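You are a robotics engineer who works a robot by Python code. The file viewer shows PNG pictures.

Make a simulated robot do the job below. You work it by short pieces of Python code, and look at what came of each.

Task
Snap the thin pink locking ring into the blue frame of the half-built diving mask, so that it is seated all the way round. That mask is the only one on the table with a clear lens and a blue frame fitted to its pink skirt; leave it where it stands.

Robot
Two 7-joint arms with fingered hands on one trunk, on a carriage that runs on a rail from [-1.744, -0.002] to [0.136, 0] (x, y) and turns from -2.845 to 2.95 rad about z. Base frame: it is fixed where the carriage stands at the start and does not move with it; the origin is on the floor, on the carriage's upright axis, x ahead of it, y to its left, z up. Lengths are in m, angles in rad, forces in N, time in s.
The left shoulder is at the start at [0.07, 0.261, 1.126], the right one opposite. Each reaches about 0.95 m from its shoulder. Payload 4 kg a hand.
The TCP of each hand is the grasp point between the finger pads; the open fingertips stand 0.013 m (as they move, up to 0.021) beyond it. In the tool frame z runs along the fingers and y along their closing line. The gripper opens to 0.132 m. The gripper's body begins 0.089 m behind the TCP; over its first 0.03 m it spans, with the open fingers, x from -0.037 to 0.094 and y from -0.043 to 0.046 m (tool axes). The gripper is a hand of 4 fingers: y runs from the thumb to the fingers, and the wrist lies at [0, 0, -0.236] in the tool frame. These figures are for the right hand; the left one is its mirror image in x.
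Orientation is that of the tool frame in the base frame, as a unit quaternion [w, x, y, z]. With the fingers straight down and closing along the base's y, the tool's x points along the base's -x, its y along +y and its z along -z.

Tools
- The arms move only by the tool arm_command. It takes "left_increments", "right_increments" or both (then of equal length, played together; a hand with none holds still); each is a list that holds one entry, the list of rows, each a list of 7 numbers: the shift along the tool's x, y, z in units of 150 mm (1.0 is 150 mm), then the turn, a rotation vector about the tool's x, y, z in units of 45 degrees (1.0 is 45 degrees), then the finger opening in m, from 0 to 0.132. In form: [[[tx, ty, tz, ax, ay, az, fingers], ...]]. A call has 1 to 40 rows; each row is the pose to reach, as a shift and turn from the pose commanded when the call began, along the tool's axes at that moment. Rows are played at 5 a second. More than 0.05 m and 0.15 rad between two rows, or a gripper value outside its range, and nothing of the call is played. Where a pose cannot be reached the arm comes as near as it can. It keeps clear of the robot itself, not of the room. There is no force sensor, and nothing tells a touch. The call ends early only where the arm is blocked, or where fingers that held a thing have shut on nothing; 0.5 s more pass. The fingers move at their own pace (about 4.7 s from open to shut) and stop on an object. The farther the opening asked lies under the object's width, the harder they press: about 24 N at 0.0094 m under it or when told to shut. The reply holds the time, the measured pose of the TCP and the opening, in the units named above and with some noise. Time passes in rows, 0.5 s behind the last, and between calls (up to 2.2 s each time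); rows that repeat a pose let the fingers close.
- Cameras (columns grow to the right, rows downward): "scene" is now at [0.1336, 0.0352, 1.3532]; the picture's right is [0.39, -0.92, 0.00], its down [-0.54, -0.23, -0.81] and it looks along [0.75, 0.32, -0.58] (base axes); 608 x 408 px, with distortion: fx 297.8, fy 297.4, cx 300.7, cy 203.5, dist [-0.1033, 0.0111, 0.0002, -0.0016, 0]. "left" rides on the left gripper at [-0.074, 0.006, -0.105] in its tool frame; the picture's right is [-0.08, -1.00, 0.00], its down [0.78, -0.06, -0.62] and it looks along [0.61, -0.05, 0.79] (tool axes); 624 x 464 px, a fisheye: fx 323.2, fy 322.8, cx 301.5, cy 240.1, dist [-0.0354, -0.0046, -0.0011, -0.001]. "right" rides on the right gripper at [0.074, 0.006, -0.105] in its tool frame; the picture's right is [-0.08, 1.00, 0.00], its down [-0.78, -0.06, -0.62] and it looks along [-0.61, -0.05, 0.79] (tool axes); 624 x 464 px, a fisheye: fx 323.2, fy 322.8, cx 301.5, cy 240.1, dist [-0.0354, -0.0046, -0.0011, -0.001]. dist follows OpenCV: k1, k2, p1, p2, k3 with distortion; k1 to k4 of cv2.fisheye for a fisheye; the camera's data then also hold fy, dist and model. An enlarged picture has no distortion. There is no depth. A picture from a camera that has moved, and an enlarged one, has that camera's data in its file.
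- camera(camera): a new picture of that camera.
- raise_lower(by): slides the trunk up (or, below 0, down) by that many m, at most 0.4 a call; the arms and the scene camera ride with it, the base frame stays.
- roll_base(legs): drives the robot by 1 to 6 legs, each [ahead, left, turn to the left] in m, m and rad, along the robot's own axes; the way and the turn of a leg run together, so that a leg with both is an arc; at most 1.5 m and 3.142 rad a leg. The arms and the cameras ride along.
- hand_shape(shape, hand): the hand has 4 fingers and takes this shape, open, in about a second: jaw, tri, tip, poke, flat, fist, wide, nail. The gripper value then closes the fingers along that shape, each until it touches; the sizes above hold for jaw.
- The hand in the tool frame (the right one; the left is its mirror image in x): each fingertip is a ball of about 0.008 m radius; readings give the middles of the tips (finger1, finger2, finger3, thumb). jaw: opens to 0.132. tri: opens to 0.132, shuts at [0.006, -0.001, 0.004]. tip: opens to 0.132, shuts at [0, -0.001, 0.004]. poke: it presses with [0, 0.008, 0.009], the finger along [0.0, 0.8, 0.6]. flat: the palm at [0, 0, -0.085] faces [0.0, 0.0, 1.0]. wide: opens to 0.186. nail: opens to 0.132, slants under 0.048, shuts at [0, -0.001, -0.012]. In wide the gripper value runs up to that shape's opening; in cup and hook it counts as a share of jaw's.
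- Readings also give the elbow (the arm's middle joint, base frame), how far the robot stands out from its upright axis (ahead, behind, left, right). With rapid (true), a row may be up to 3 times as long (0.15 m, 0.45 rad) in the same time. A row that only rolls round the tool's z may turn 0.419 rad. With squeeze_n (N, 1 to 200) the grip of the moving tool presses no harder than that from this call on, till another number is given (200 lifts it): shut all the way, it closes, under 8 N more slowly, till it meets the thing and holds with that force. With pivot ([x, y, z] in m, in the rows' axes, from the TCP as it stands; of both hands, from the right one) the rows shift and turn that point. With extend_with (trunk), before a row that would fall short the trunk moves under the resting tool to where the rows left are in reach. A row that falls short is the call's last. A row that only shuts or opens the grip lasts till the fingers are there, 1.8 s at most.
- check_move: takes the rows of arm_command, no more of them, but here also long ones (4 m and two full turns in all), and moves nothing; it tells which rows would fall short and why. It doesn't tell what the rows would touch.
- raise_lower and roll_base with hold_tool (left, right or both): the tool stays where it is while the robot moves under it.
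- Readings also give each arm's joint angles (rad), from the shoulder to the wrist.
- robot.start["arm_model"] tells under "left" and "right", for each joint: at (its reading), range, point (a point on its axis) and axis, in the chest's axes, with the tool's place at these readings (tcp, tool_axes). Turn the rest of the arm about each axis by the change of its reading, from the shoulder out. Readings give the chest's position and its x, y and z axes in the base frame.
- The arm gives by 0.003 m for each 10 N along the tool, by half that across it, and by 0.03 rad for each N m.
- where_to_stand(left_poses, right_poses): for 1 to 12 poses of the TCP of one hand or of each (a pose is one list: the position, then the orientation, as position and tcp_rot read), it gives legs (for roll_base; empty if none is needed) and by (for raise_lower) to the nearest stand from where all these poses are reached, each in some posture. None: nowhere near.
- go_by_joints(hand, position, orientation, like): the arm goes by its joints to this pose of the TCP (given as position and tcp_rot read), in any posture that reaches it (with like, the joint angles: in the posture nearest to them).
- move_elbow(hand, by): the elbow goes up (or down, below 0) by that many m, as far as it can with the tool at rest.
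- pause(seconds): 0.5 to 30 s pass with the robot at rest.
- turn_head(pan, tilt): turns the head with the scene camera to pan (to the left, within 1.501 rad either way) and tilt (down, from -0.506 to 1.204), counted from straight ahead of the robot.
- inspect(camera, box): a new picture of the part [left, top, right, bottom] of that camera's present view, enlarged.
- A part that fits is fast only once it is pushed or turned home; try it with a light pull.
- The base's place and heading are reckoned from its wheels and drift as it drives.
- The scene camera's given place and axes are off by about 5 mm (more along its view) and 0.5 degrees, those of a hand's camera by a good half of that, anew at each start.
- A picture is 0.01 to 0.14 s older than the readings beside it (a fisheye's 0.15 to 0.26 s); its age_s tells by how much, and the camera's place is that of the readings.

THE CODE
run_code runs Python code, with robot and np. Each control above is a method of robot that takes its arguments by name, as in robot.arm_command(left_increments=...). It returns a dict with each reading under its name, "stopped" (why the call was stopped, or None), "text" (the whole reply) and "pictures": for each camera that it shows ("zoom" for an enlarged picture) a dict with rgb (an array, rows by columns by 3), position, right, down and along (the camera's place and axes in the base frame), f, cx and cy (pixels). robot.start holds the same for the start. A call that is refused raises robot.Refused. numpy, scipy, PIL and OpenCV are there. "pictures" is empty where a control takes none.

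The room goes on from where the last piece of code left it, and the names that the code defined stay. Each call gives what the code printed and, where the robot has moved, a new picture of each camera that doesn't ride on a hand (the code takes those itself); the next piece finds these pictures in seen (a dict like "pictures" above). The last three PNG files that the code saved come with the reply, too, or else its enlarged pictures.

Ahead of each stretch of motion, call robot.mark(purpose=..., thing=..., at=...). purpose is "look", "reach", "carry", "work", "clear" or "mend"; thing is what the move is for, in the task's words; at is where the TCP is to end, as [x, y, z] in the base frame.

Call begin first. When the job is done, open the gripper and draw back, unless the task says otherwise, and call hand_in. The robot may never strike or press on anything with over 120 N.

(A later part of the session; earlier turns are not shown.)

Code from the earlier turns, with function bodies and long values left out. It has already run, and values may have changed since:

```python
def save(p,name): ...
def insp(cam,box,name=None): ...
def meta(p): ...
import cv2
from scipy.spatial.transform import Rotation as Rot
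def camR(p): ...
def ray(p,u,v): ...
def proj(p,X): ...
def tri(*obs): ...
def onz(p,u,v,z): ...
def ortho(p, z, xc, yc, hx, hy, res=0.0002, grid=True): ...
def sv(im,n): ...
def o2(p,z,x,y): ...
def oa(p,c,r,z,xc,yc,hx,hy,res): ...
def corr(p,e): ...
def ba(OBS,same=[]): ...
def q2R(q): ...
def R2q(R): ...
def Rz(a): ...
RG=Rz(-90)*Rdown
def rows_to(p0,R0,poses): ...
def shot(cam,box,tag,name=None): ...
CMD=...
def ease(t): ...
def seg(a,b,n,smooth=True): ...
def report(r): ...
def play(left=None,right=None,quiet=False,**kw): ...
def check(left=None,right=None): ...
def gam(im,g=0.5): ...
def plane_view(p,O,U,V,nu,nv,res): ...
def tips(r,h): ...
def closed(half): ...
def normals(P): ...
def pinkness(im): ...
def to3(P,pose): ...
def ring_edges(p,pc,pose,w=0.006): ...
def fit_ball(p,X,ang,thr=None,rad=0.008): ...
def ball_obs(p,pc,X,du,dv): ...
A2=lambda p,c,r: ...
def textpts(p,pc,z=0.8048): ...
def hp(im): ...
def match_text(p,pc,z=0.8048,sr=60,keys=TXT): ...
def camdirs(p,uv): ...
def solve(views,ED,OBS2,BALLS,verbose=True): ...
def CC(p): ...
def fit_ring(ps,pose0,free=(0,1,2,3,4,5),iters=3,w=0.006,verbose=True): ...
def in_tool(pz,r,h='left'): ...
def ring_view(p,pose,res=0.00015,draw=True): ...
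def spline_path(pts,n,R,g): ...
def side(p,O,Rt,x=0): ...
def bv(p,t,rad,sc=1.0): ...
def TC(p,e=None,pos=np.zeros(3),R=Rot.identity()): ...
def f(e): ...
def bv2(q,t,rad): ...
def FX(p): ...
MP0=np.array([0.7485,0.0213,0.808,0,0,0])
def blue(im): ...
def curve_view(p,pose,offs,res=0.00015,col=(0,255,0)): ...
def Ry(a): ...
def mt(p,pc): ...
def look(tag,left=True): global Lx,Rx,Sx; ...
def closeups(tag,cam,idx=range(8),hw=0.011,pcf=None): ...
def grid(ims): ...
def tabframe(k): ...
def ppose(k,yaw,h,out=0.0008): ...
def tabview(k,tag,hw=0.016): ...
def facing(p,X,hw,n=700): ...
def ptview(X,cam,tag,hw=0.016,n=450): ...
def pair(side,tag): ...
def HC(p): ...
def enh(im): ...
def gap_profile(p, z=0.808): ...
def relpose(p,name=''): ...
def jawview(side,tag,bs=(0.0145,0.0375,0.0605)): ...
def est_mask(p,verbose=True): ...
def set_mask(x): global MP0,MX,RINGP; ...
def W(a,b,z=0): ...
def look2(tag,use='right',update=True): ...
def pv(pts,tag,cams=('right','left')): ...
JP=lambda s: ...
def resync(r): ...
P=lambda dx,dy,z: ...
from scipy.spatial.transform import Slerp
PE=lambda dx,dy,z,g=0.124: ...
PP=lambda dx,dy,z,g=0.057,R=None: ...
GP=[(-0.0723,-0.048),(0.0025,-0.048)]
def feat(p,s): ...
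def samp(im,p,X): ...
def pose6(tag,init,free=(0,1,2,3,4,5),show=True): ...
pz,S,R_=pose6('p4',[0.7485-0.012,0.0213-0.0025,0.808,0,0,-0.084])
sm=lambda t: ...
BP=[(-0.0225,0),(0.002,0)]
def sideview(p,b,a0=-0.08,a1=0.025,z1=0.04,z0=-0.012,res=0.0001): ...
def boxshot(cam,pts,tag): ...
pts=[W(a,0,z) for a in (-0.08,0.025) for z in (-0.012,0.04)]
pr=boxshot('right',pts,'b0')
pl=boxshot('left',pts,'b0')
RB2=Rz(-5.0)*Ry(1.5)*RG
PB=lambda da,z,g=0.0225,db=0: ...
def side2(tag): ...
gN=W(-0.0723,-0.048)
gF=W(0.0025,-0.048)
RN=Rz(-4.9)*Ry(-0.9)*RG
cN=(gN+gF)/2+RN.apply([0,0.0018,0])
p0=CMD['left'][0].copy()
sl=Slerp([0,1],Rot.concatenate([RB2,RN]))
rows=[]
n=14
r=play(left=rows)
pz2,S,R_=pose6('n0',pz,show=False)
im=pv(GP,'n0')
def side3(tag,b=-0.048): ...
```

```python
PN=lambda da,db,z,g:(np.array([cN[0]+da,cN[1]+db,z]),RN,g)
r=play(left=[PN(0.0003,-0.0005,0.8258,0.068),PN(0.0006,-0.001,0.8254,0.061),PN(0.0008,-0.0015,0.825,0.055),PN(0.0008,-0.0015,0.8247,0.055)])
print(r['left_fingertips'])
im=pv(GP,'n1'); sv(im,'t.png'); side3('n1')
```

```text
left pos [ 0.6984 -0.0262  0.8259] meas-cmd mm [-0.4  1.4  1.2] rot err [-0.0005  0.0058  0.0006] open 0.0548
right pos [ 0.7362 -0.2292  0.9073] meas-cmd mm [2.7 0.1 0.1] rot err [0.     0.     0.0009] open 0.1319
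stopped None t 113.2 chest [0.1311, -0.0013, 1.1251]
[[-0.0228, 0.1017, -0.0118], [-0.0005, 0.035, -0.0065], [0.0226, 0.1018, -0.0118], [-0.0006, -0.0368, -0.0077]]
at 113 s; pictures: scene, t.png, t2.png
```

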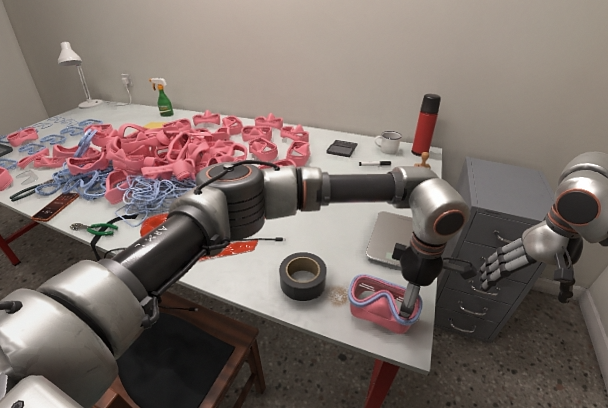

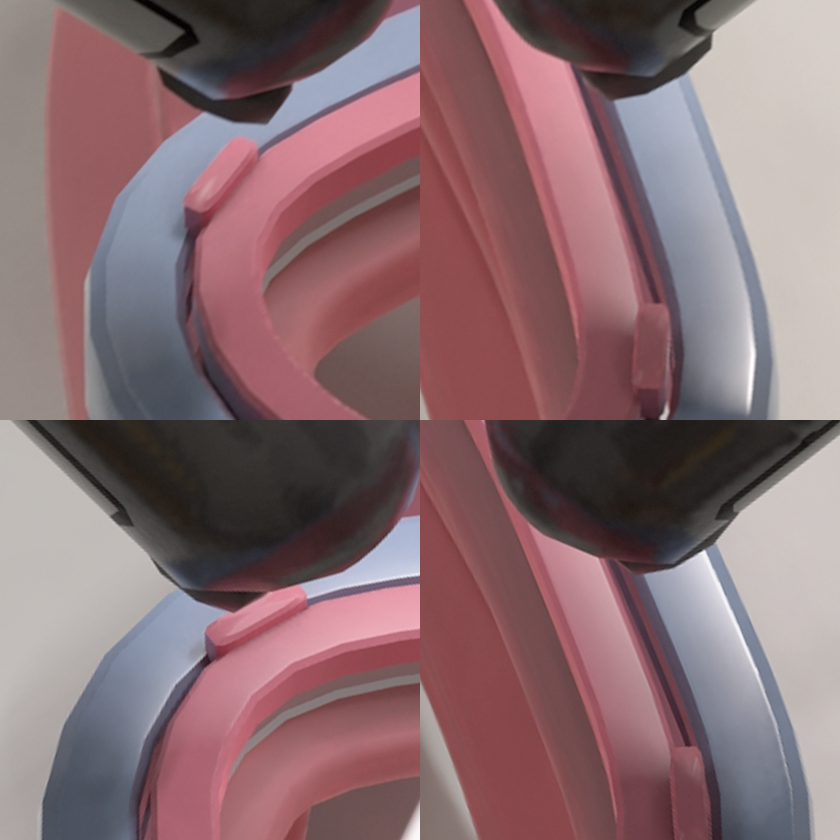

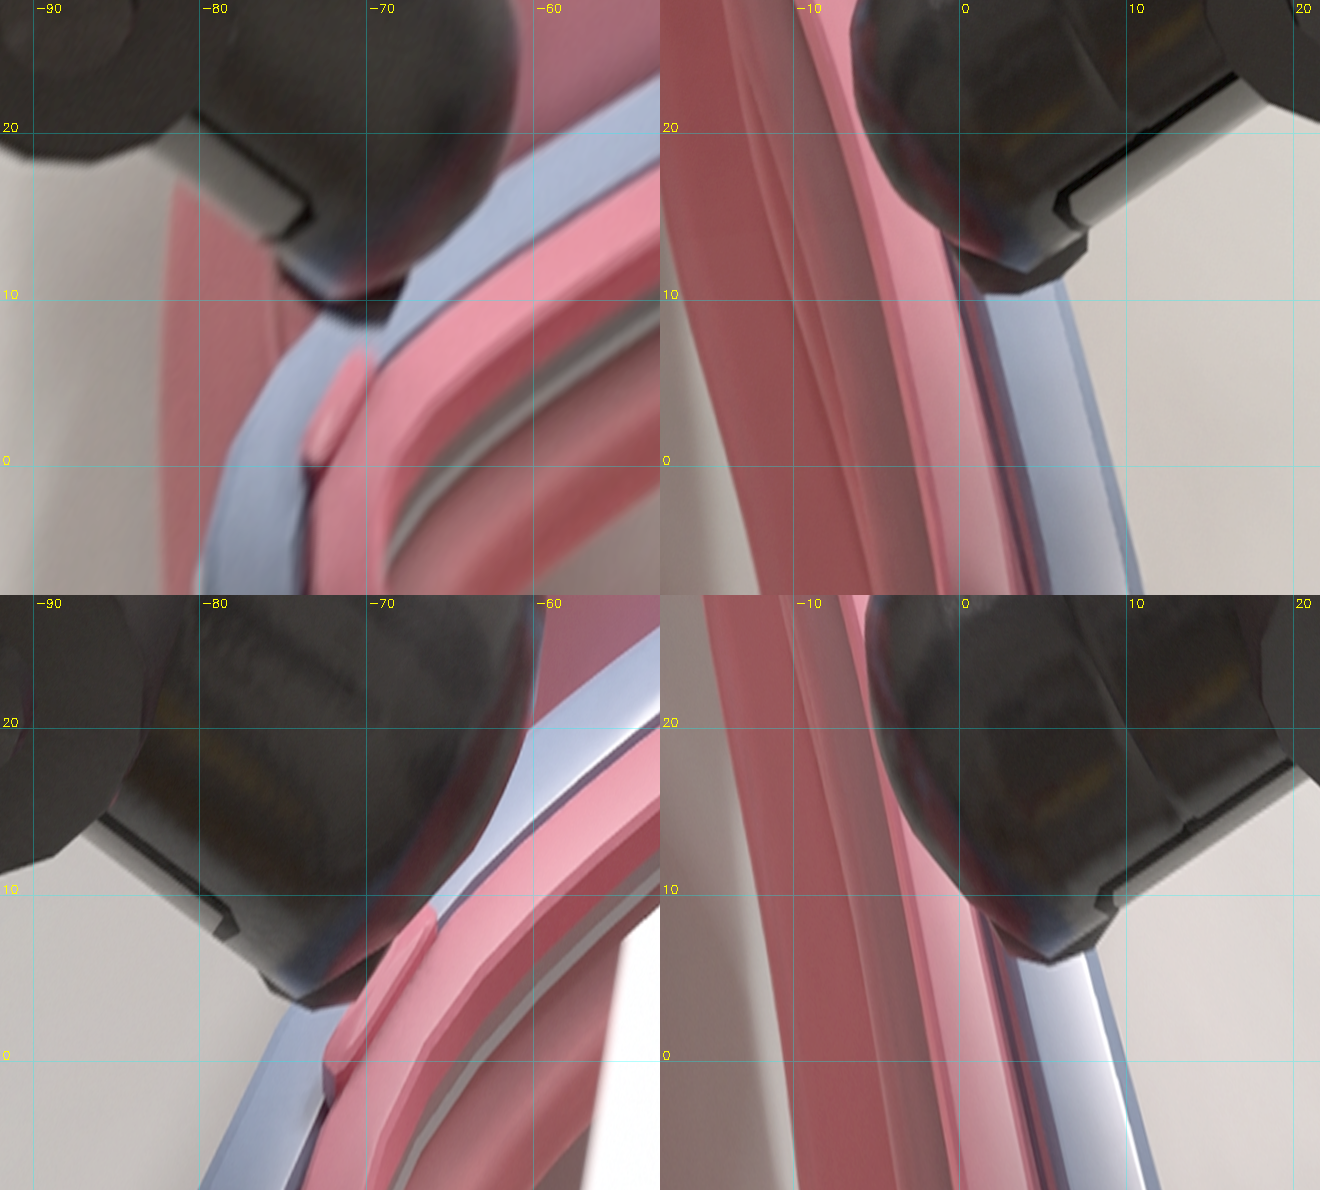

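```python
RN=Rz(-4.9)*Ry(-0.1)*RG
robot.mark(purpose='reach',thing='thin pink locking ring',at=[float(cN[0]),float(cN[1]-0.002),0.816])
r=play(left=[PN(0.0005,-0.002,0.8222,0.061),PN(0.0002,-0.0022,0.8195,0.061),PN(0.0,-0.0024,0.8172,0.061)])
print(r['left_fingertips'])
im=pv(GP,'n2'); sv(im,'t.png'); side3('n2')
pz2,S,R_=pose6('n2',pz,show=False)
```

```text
left pos [ 0.6964 -0.0289  0.8175] meas-cmd mm [-1.6 -0.4  0.3] rot err [-0.0055  0.002  -0.0008] open 0.06
right pos [ 0.7362 -0.2291  0.9074] meas-cmd mm [2.7 0.2 0.2] rot err [0.     0.     0.0009] open 0.1319
stopped None t 114.1 chest [0.1311, -0.0013, 1.1251]
[[-0.0228, 0.1017, -0.0118], [0.0001, 0.0379, -0.0026], [0.0226, 0.1018, -0.0118], [-0.0003, -0.0383, -0.0036]]
n2 shift mm [-13.9  -2.3  -0.2] rot deg [-0.   -0.14 -4.68] rms 0.047 n [6685, 6109]
at 114 s; pictures: scene, t.png, t2.png
```

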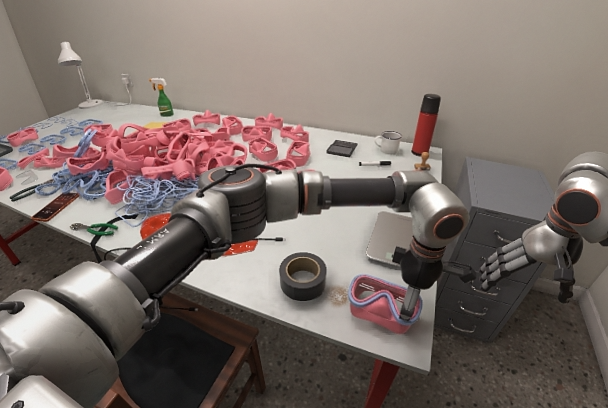

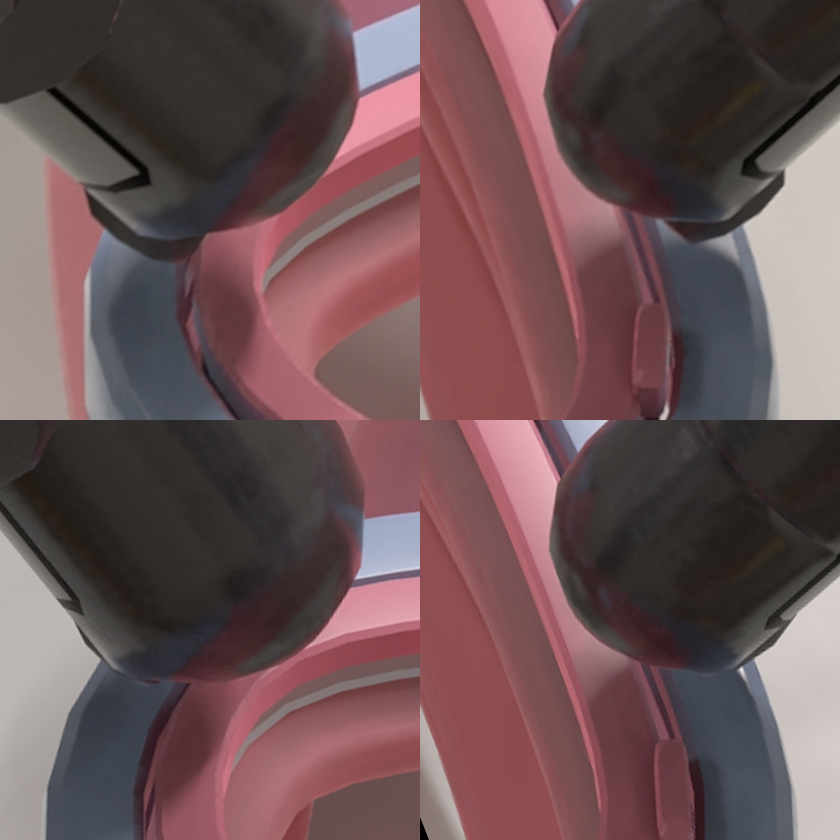

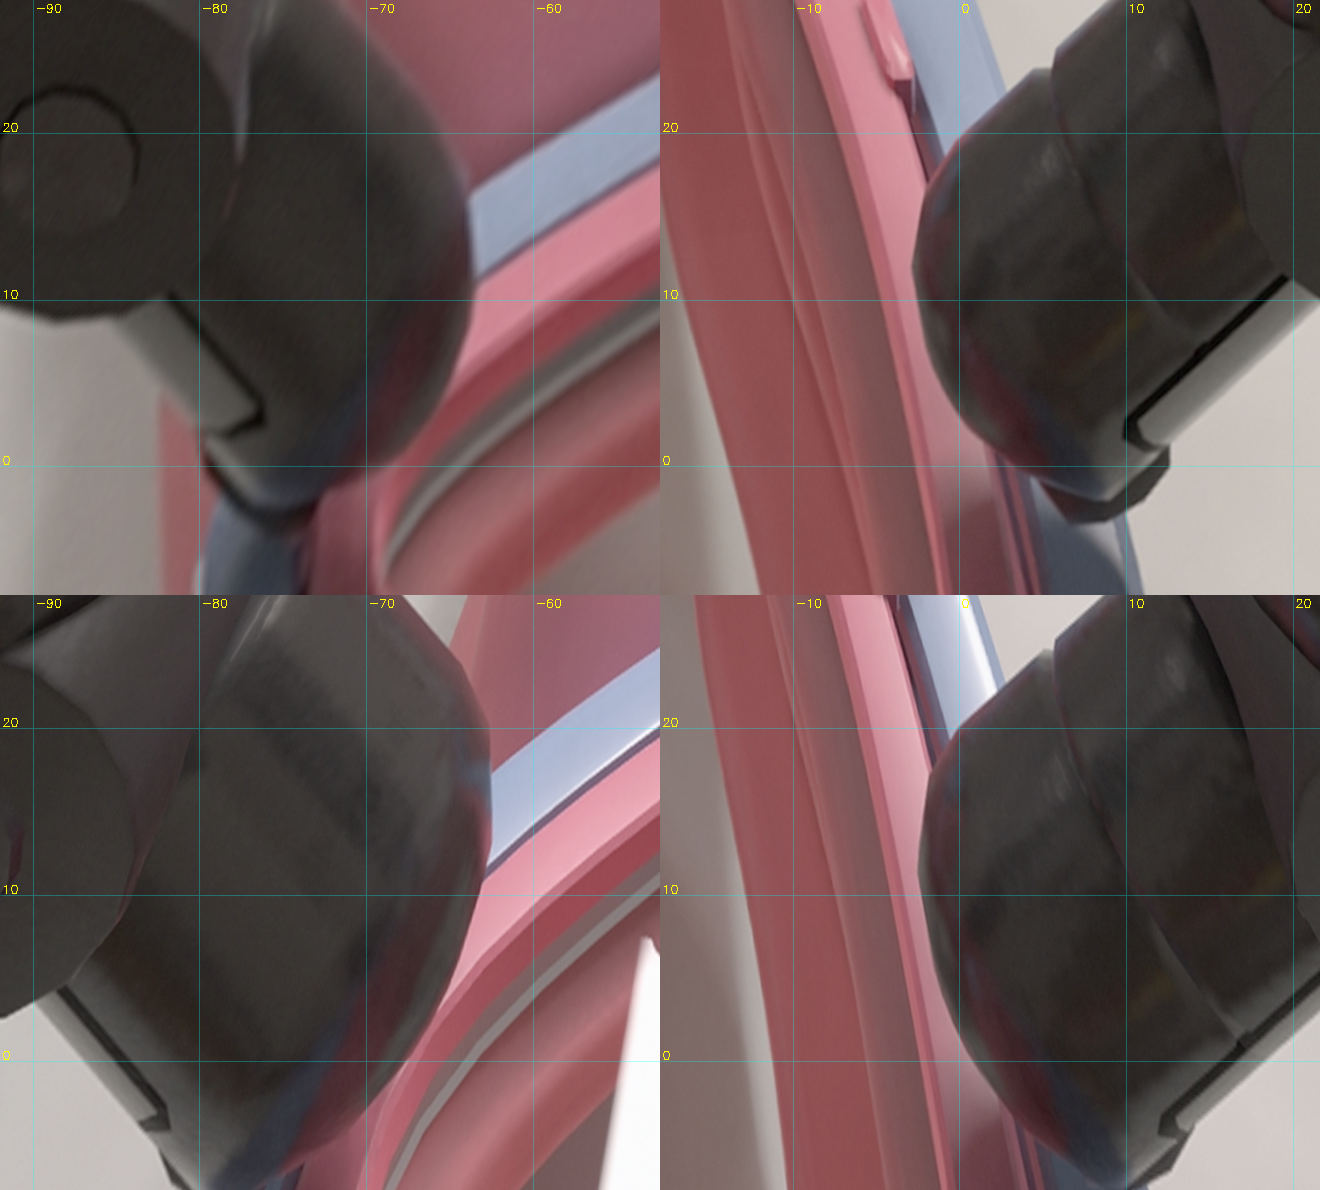

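```python
r=play(left=[PN(-0.0007,-0.002,0.8155,0.061),PN(-0.0007,-0.0018,0.8125,0.061)])
print(r['left_fingertips'])
im=pv(GP,'n3'); sv(im,'t.png'); side3('n3')
pz2,S,R_=pose6('n3',pz,show=False)
```

```text
left pos [ 0.6977 -0.0268  0.8131] meas-cmd mm [0.4 1.1 0.6] rot err [-0.0055  0.002  -0.0008] open 0.0605
right pos [ 0.736  -0.2291  0.9075] meas-cmd mm [2.5 0.2 0.3] rot err [0.     0.     0.0009] open 0.1319
stopped None t 115.0 chest [0.1309, -0.0012, 1.1251]
[[-0.0228, 0.1017, -0.0118], [0.0001, 0.0379, -0.0026], [0.0226, 0.1018, -0.0118], [-0.0004, -0.0407, -0.0038]]
n3 shift mm [-14.1  -2.3  -0.2] rot deg [ 0.15 -0.42 -4.59] rms 0.055 n [6679, 6094]
at 115 s; pictures: scene, t.png, t2.png
```

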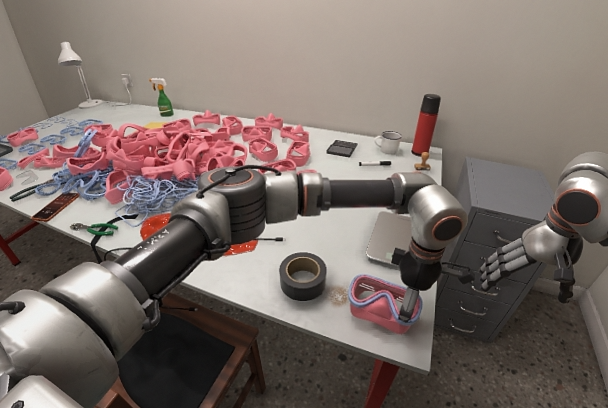

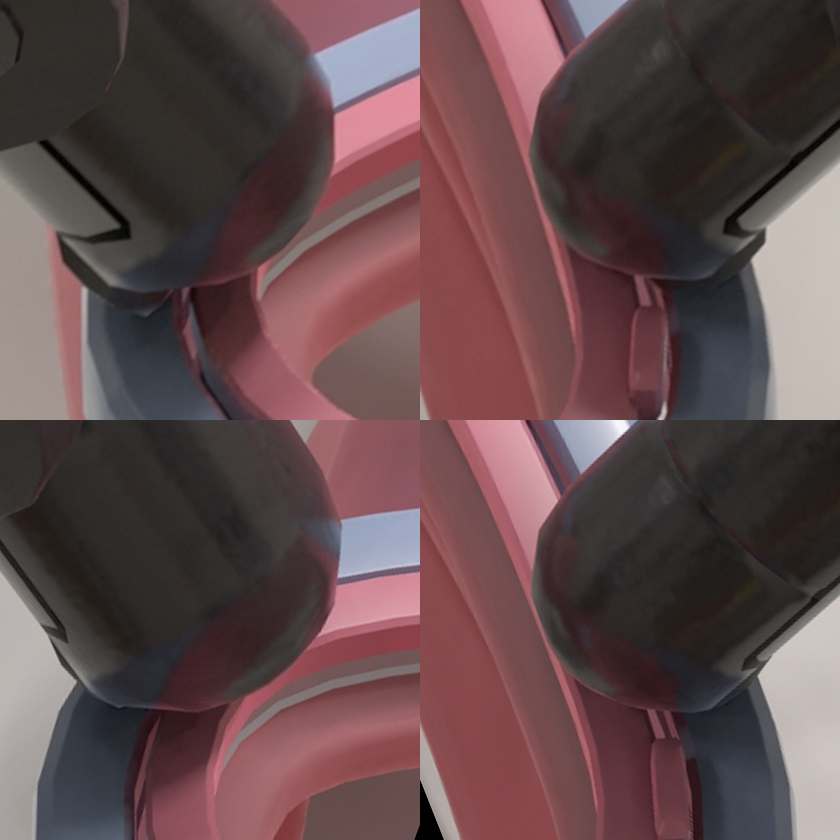

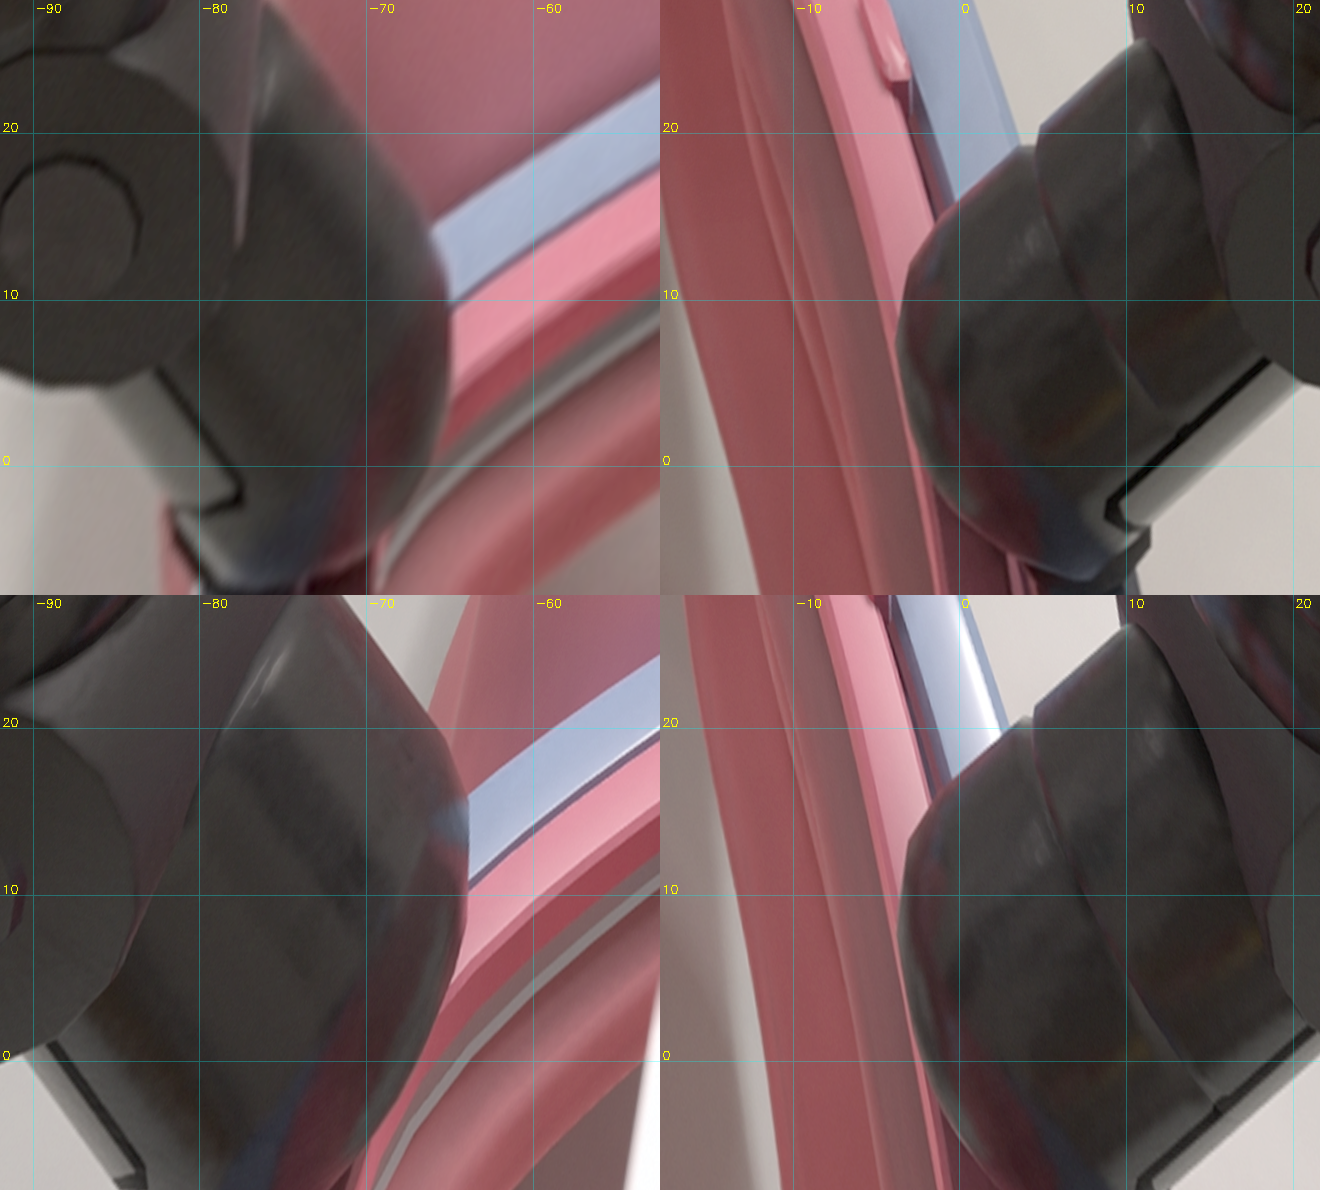

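```python
r=play(left=[PN(-0.0004,-0.0018,0.810,0.058),PN(-0.0004,-0.0018,0.8085,0.0548)],squeeze_n=12)
print(r['left_fingertips'])
im=pv(GP,'n4'); sv(im,'t.png')
pz2,S,R_=pose6('n4',pz,show=False)
```

```text
left pos [ 0.696  -0.0274  0.8117] meas-cmd mm [-1.6  0.5  3.2] rot err [-0.0056 -0.0008 -0.0008] open 0.059
right pos [ 0.7358 -0.229   0.9076] meas-cmd mm [2.3 0.3 0.4] rot err [0.     0.     0.0009] open 0.1319
stopped None t 115.9 chest [0.1298, 0.0005, 1.1264]
[[-0.0232, 0.0934, -0.004], [0.0001, 0.0365, -0.0032], [0.0232, 0.0942, -0.0056], [-0.0004, -0.0389, -0.0049]]
n4 shift mm [-13.8  -2.4  -0.6] rot deg [ 0.23 -0.37 -4.52] rms 0.049 n [6654, 5939]
at 116 s; pictures: scene, t.png
```

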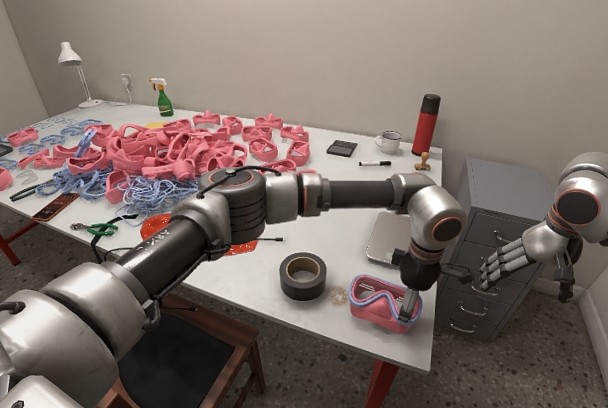

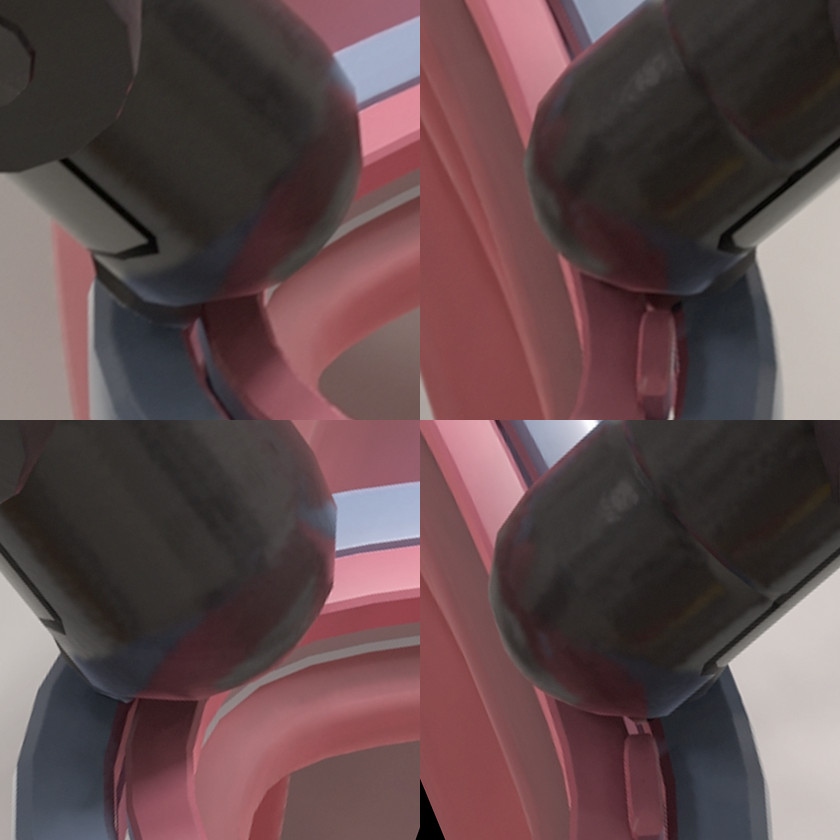

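```python
robot.mark(purpose='work',thing='thin pink locking ring',at=[float(cN[0]-0.001),float(cN[1]-0.001),0.8165])
r=play(left=[PN(-0.0008,-0.0016,0.8118,0.0548),PN(-0.001,-0.001,0.8142,0.0548),PN(-0.001,0.0,0.8165,0.0548)])
print(r['left_fingertips'])
im=pv(GP,'n5'); sv(im,'t.png')
pz2,S,R_=pose6('n5',pz)
```

```text
left pos [ 0.6981 -0.0248  0.8168] meas-cmd mm [1.1 1.3 0.3] rot err [-0.0056 -0.0008 -0.0008] open 0.0523
right pos [ 0.7361 -0.2291  0.9075] meas-cmd mm [2.6 0.2 0.3] rot err [0.     0.     0.0009] open 0.1319
stopped stopped in row 3 (left hand): the held thing left the tool; the commanded pose is now the measured one t 116.8 chest [0.1302, 0.0004, 1.1263]
[[-0.023, 0.0972, -0.0068], [0.0, 0.0292, -0.0084], [0.0228, 0.0974, -0.0071], [0.0, -0.0307, -0.0095]]
n5 shift mm [-20.2  -1.8  -2. ] rot deg [ 0.58  2.19 -6.38] rms 0.124 n [6644, 5413]
at 117 s; pictures: scene, t.png, a.png
```

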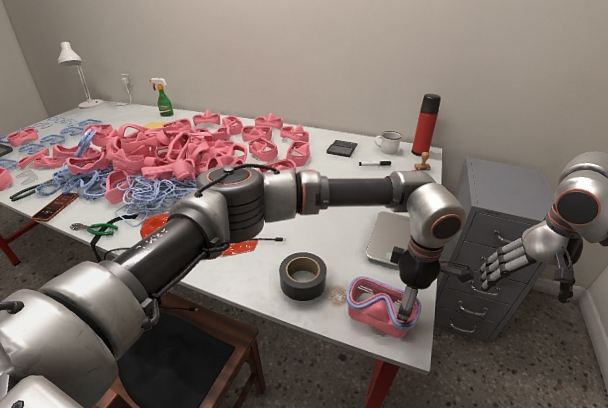

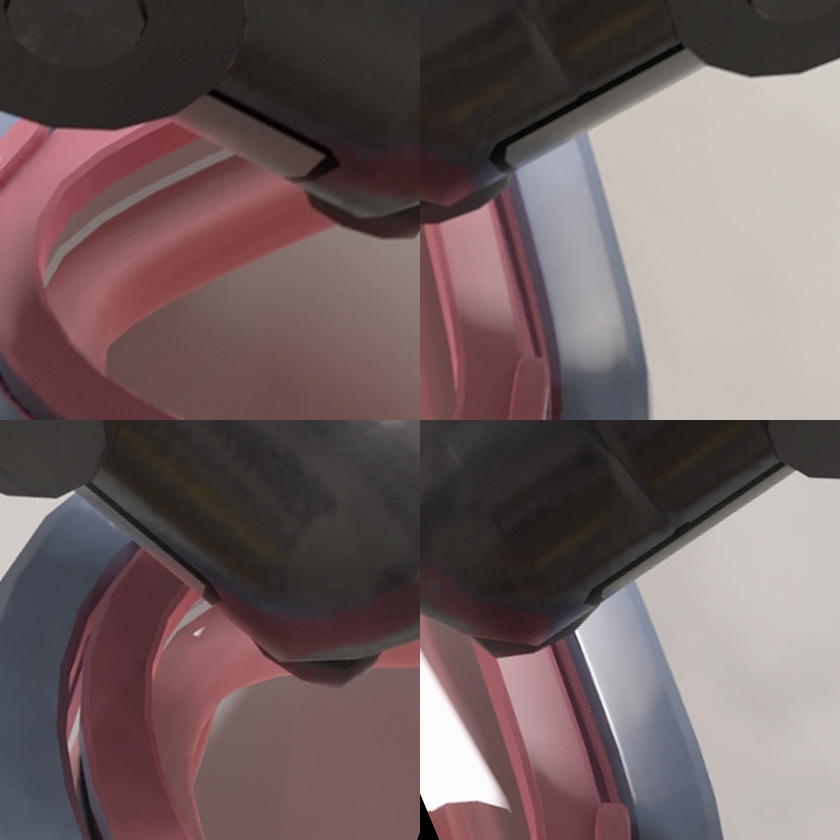

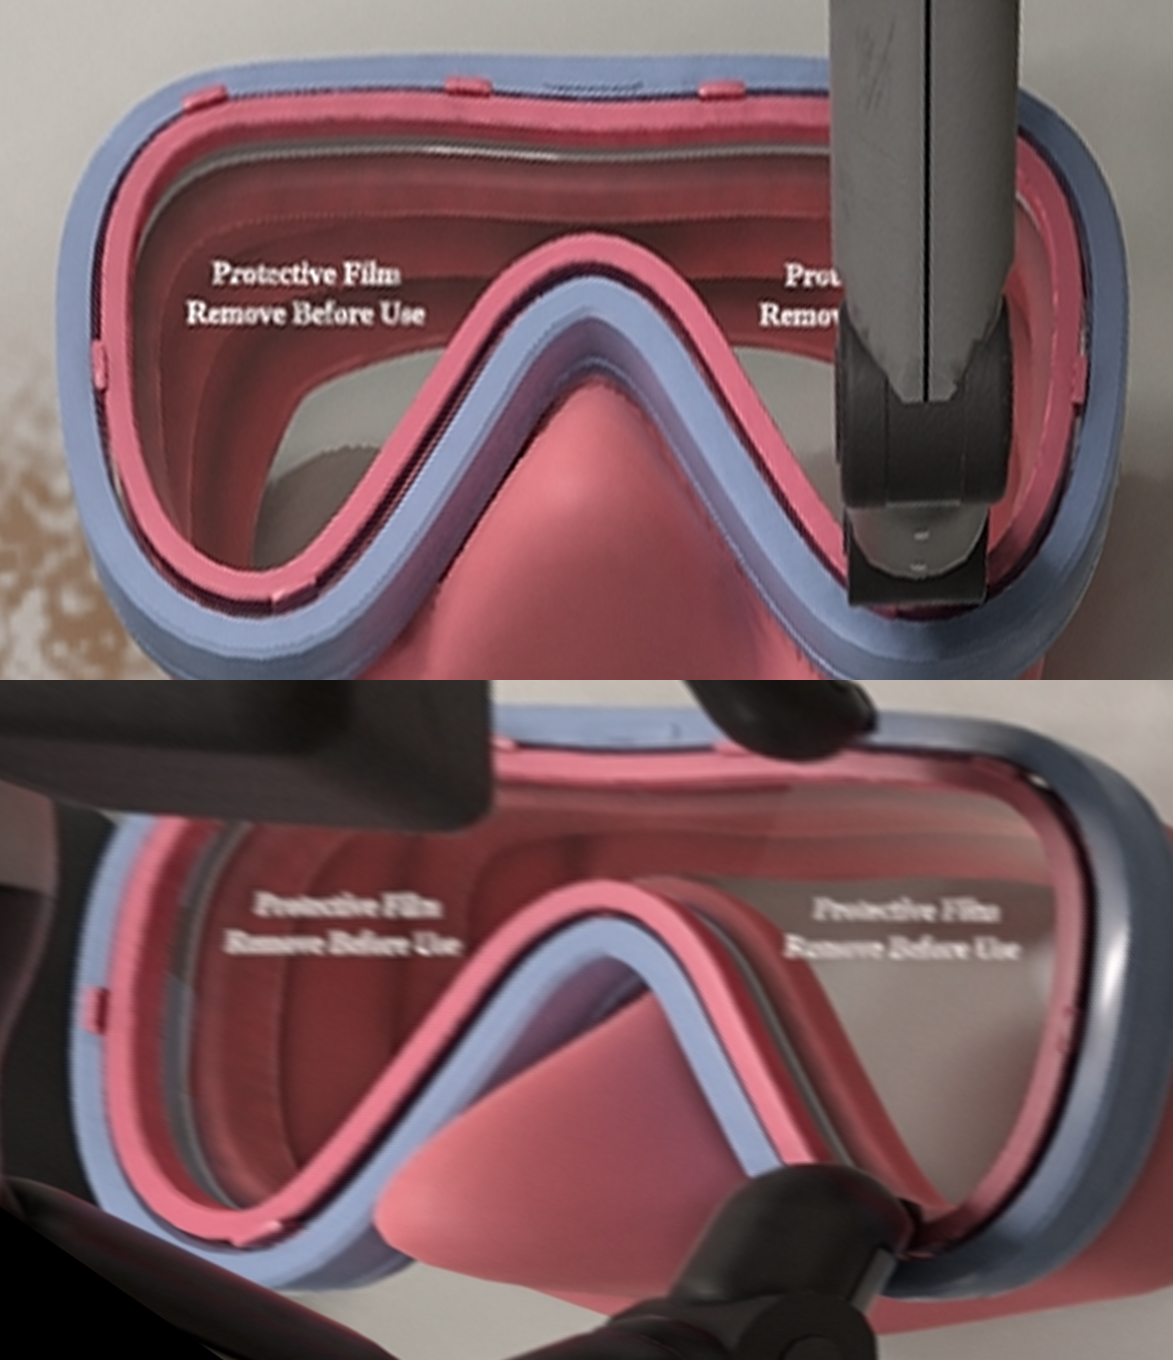

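```python
resync(r); CMD['left'][2]=0.0548
set_mask([-22,-2.0,np.radians(-6.4)])
cM=W(-0.0345,-0.048)
robot.mark(purpose='mend',thing='half-built diving mask',at=[float(cM[0]),float(cM[1]),0.83])
p0=CMD['left'][0].copy(); RM=Rz(-6.4)*RG; sl=Slerp([0,1],Rot.concatenate([CMD['left'][1],RM]))
rows=[];n=10
for i in range(1,n+1):
    p=p0+(cM-p0)*sm(i/n); p[2]=p0[2]+(0.831-p0[2])*np.sin(min(1,i/4)*np.pi/2)
    rows.append((p,sl(sm(i/n)),min(0.104,0.0548+(i-1)*0.006)))
r=play(left=rows)
print(r['left_fingertips'])
pz3,S,R_=pose6('m0',MP0)
def use(pz): set_mask([(pz[0]-0.7485)*1000,(pz[1]-0.0213)*1000,pz[5]])
use(pz3); e=relpose(FX(S),'S'); e=relpose(FX(R_),'R')
```

```text
left pos [ 0.6863 -0.0232  0.8303] meas-cmd mm [-0.9  1.4 -0.7] rot err [ 0.0028 -0.0002  0.0013] open 0.1019
right pos [ 0.7362 -0.2292  0.9073] meas-cmd mm [2.7 0.1 0.1] rot err [0.     0.     0.0009] open 0.1319
stopped None t 120.5 chest [0.1303, 0.0004, 1.1264]
[[-0.0224, 0.1028, -0.012], [-0.0005, 0.0601, 0.005], [0.0229, 0.1015, -0.011], [0.0003, -0.0619, 0.0044]]
m0 shift mm [-23.2  -1.6  -0.4] rot deg [-0.06 -0.04 -6.77] rms 0.055 n [6594, 6548]
S n 116 gap 1.64 dx 0.62 dy 0.10 yaw -0.0107 mad 0.09
R n 81 gap 1.63 dx 0.10 dy 0.73 yaw -0.0092 mad 0.06
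at 120 s; pictures: scene, a.png
```

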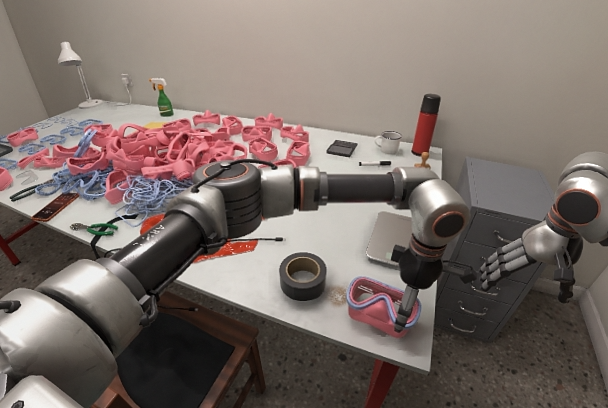

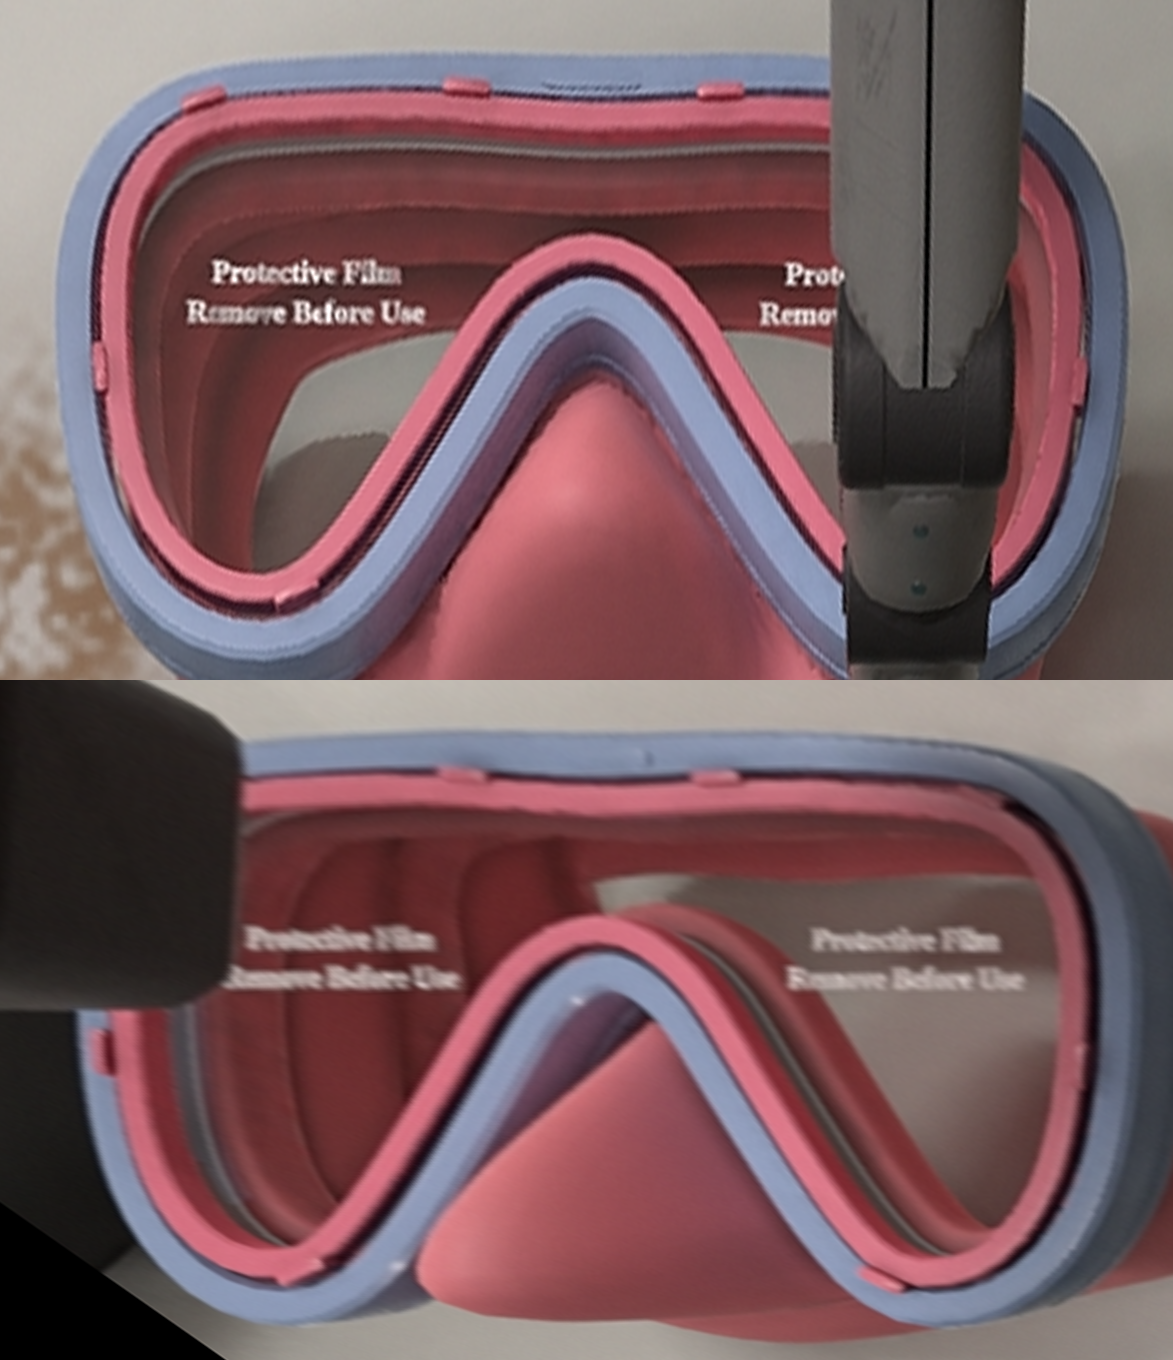

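```python
RM=Rz(-6.8)*RG
PM=lambda a,z,g=0.104,b=-0.047:(W(a,b,z-0.808),RM,g)
robot.mark(purpose='work',thing='thin pink locking ring',at=[float(v) for v in PM(-0.0665,0.8195)[0]])
r=play(left=[PM(-0.043,0.831),PM(-0.058,0.8305),PM(-0.070,0.829),PM(-0.0755,0.825),PM(-0.076,0.821),PM(-0.0745,0.8196)])
print(r['left_fingertips'])
TP=[(-0.0015,-0.047)]
sv(np.hstack([ptview(W(-0.0015,-0.047,0.002),c_,'t0',hw=0.016,n=600) for c_ in ('right','left')]),'t.png')
pz4,S,R_=pose6('t0',pz3,show=False)
```

```text
left pos [ 0.644  -0.0181  0.8206] meas-cmd mm [-2.1  0.   1. ] rot err [ 0.      0.     -0.0002] open 0.1019
right pos [ 0.7362 -0.2292  0.9073] meas-cmd mm [2.7 0.1 0.1] rot err [0.     0.     0.0009] open 0.1319
stopped None t 122.0 chest [0.1315, 0.0001, 1.1274]
[[-0.0224, 0.1028, -0.012], [-0.0005, 0.0601, 0.005], [0.0229, 0.1015, -0.011], [0.0003, -0.0619, 0.0044]]
t0 shift mm [-23.3  -1.6  -0.2] rot deg [-0.06 -0.15 -6.78] rms 0.069 n [5981, 5662]
at 122 s; pictures: scene, t.png
```

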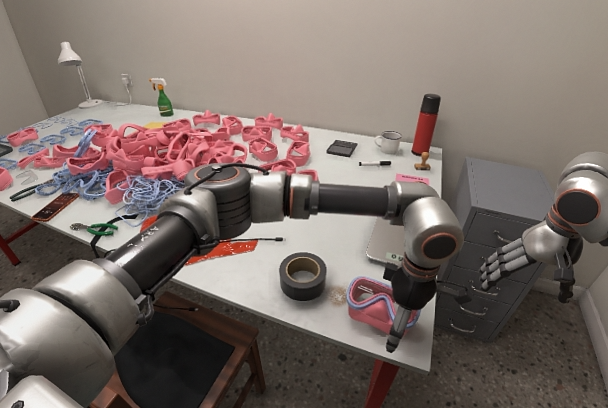

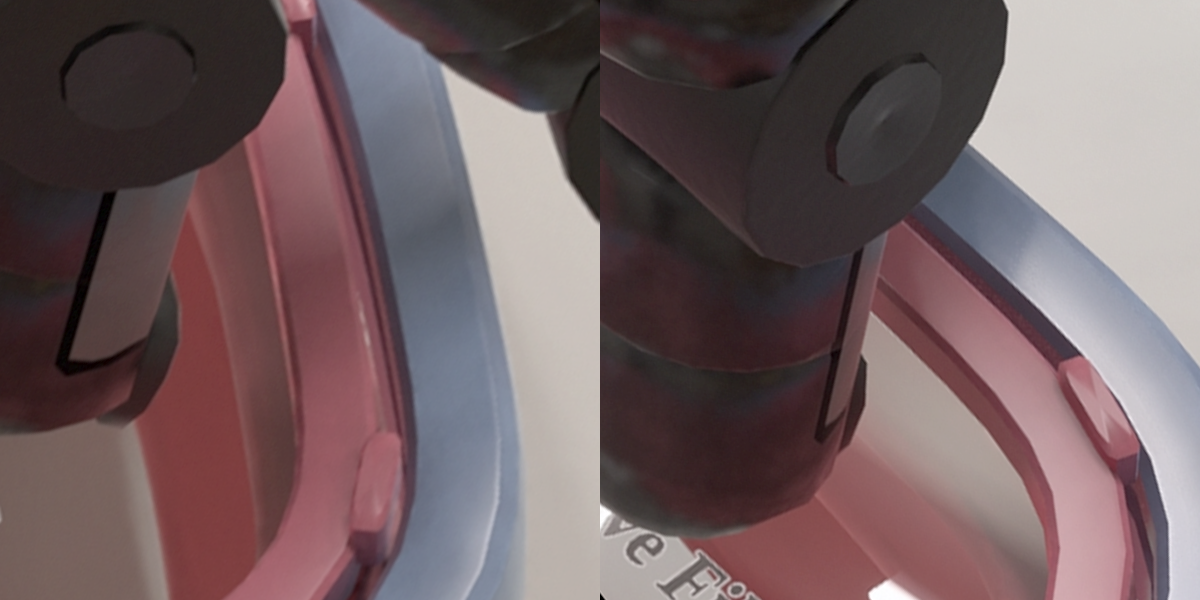

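```python
r=play(left=[PM(-0.071,0.8192),PM(-0.068,0.8192),PM(-0.0665,0.8192),PM(-0.065,0.8192)])
print(r['left_fingertips'])
pz4,S,R_=pose6('t1',pz3+[0.002,0,0,0,0,0.02])
sv(np.hstack([ptview(W(0.001,-0.047,0.002),c_,'t1',hw=0.016,n=600) for c_ in ('right','left')]),'t.png')
_o=MP0.copy(); MP0=pz4.copy(); e=relpose(FX(S),'S'); e=relpose(FX(R_),'R'); MP0=_o
```

```text
left pos [ 0.6543 -0.0184  0.8189] meas-cmd mm [-1.3  0.9 -0.3] rot err [ 0.      0.     -0.0002] open 0.1019
right pos [ 0.7362 -0.2292  0.9073] meas-cmd mm [2.7 0.1 0.1] rot err [0.     0.     0.0009] open 0.1319
stopped None t 123.1 chest [0.1315, 0.0001, 1.1274]
[[-0.0224, 0.1028, -0.012], [-0.0005, 0.0601, 0.005], [0.0229, 0.1015, -0.011], [0.0003, -0.0619, 0.0044]]
t1 shift mm [-22.2  -1.9  -0.6] rot deg [ 0.13  0.85 -6.79] rms 0.064 n [6031, 5382]
S n 103 gap 1.65 dx 0.60 dy 0.10 yaw -0.0117 mad 0.10
R n 56 gap 1.49 dx 0.29 dy 0.81 yaw -0.0083 mad 0.09
at 123 s; pictures: scene, a.png, t.png
```

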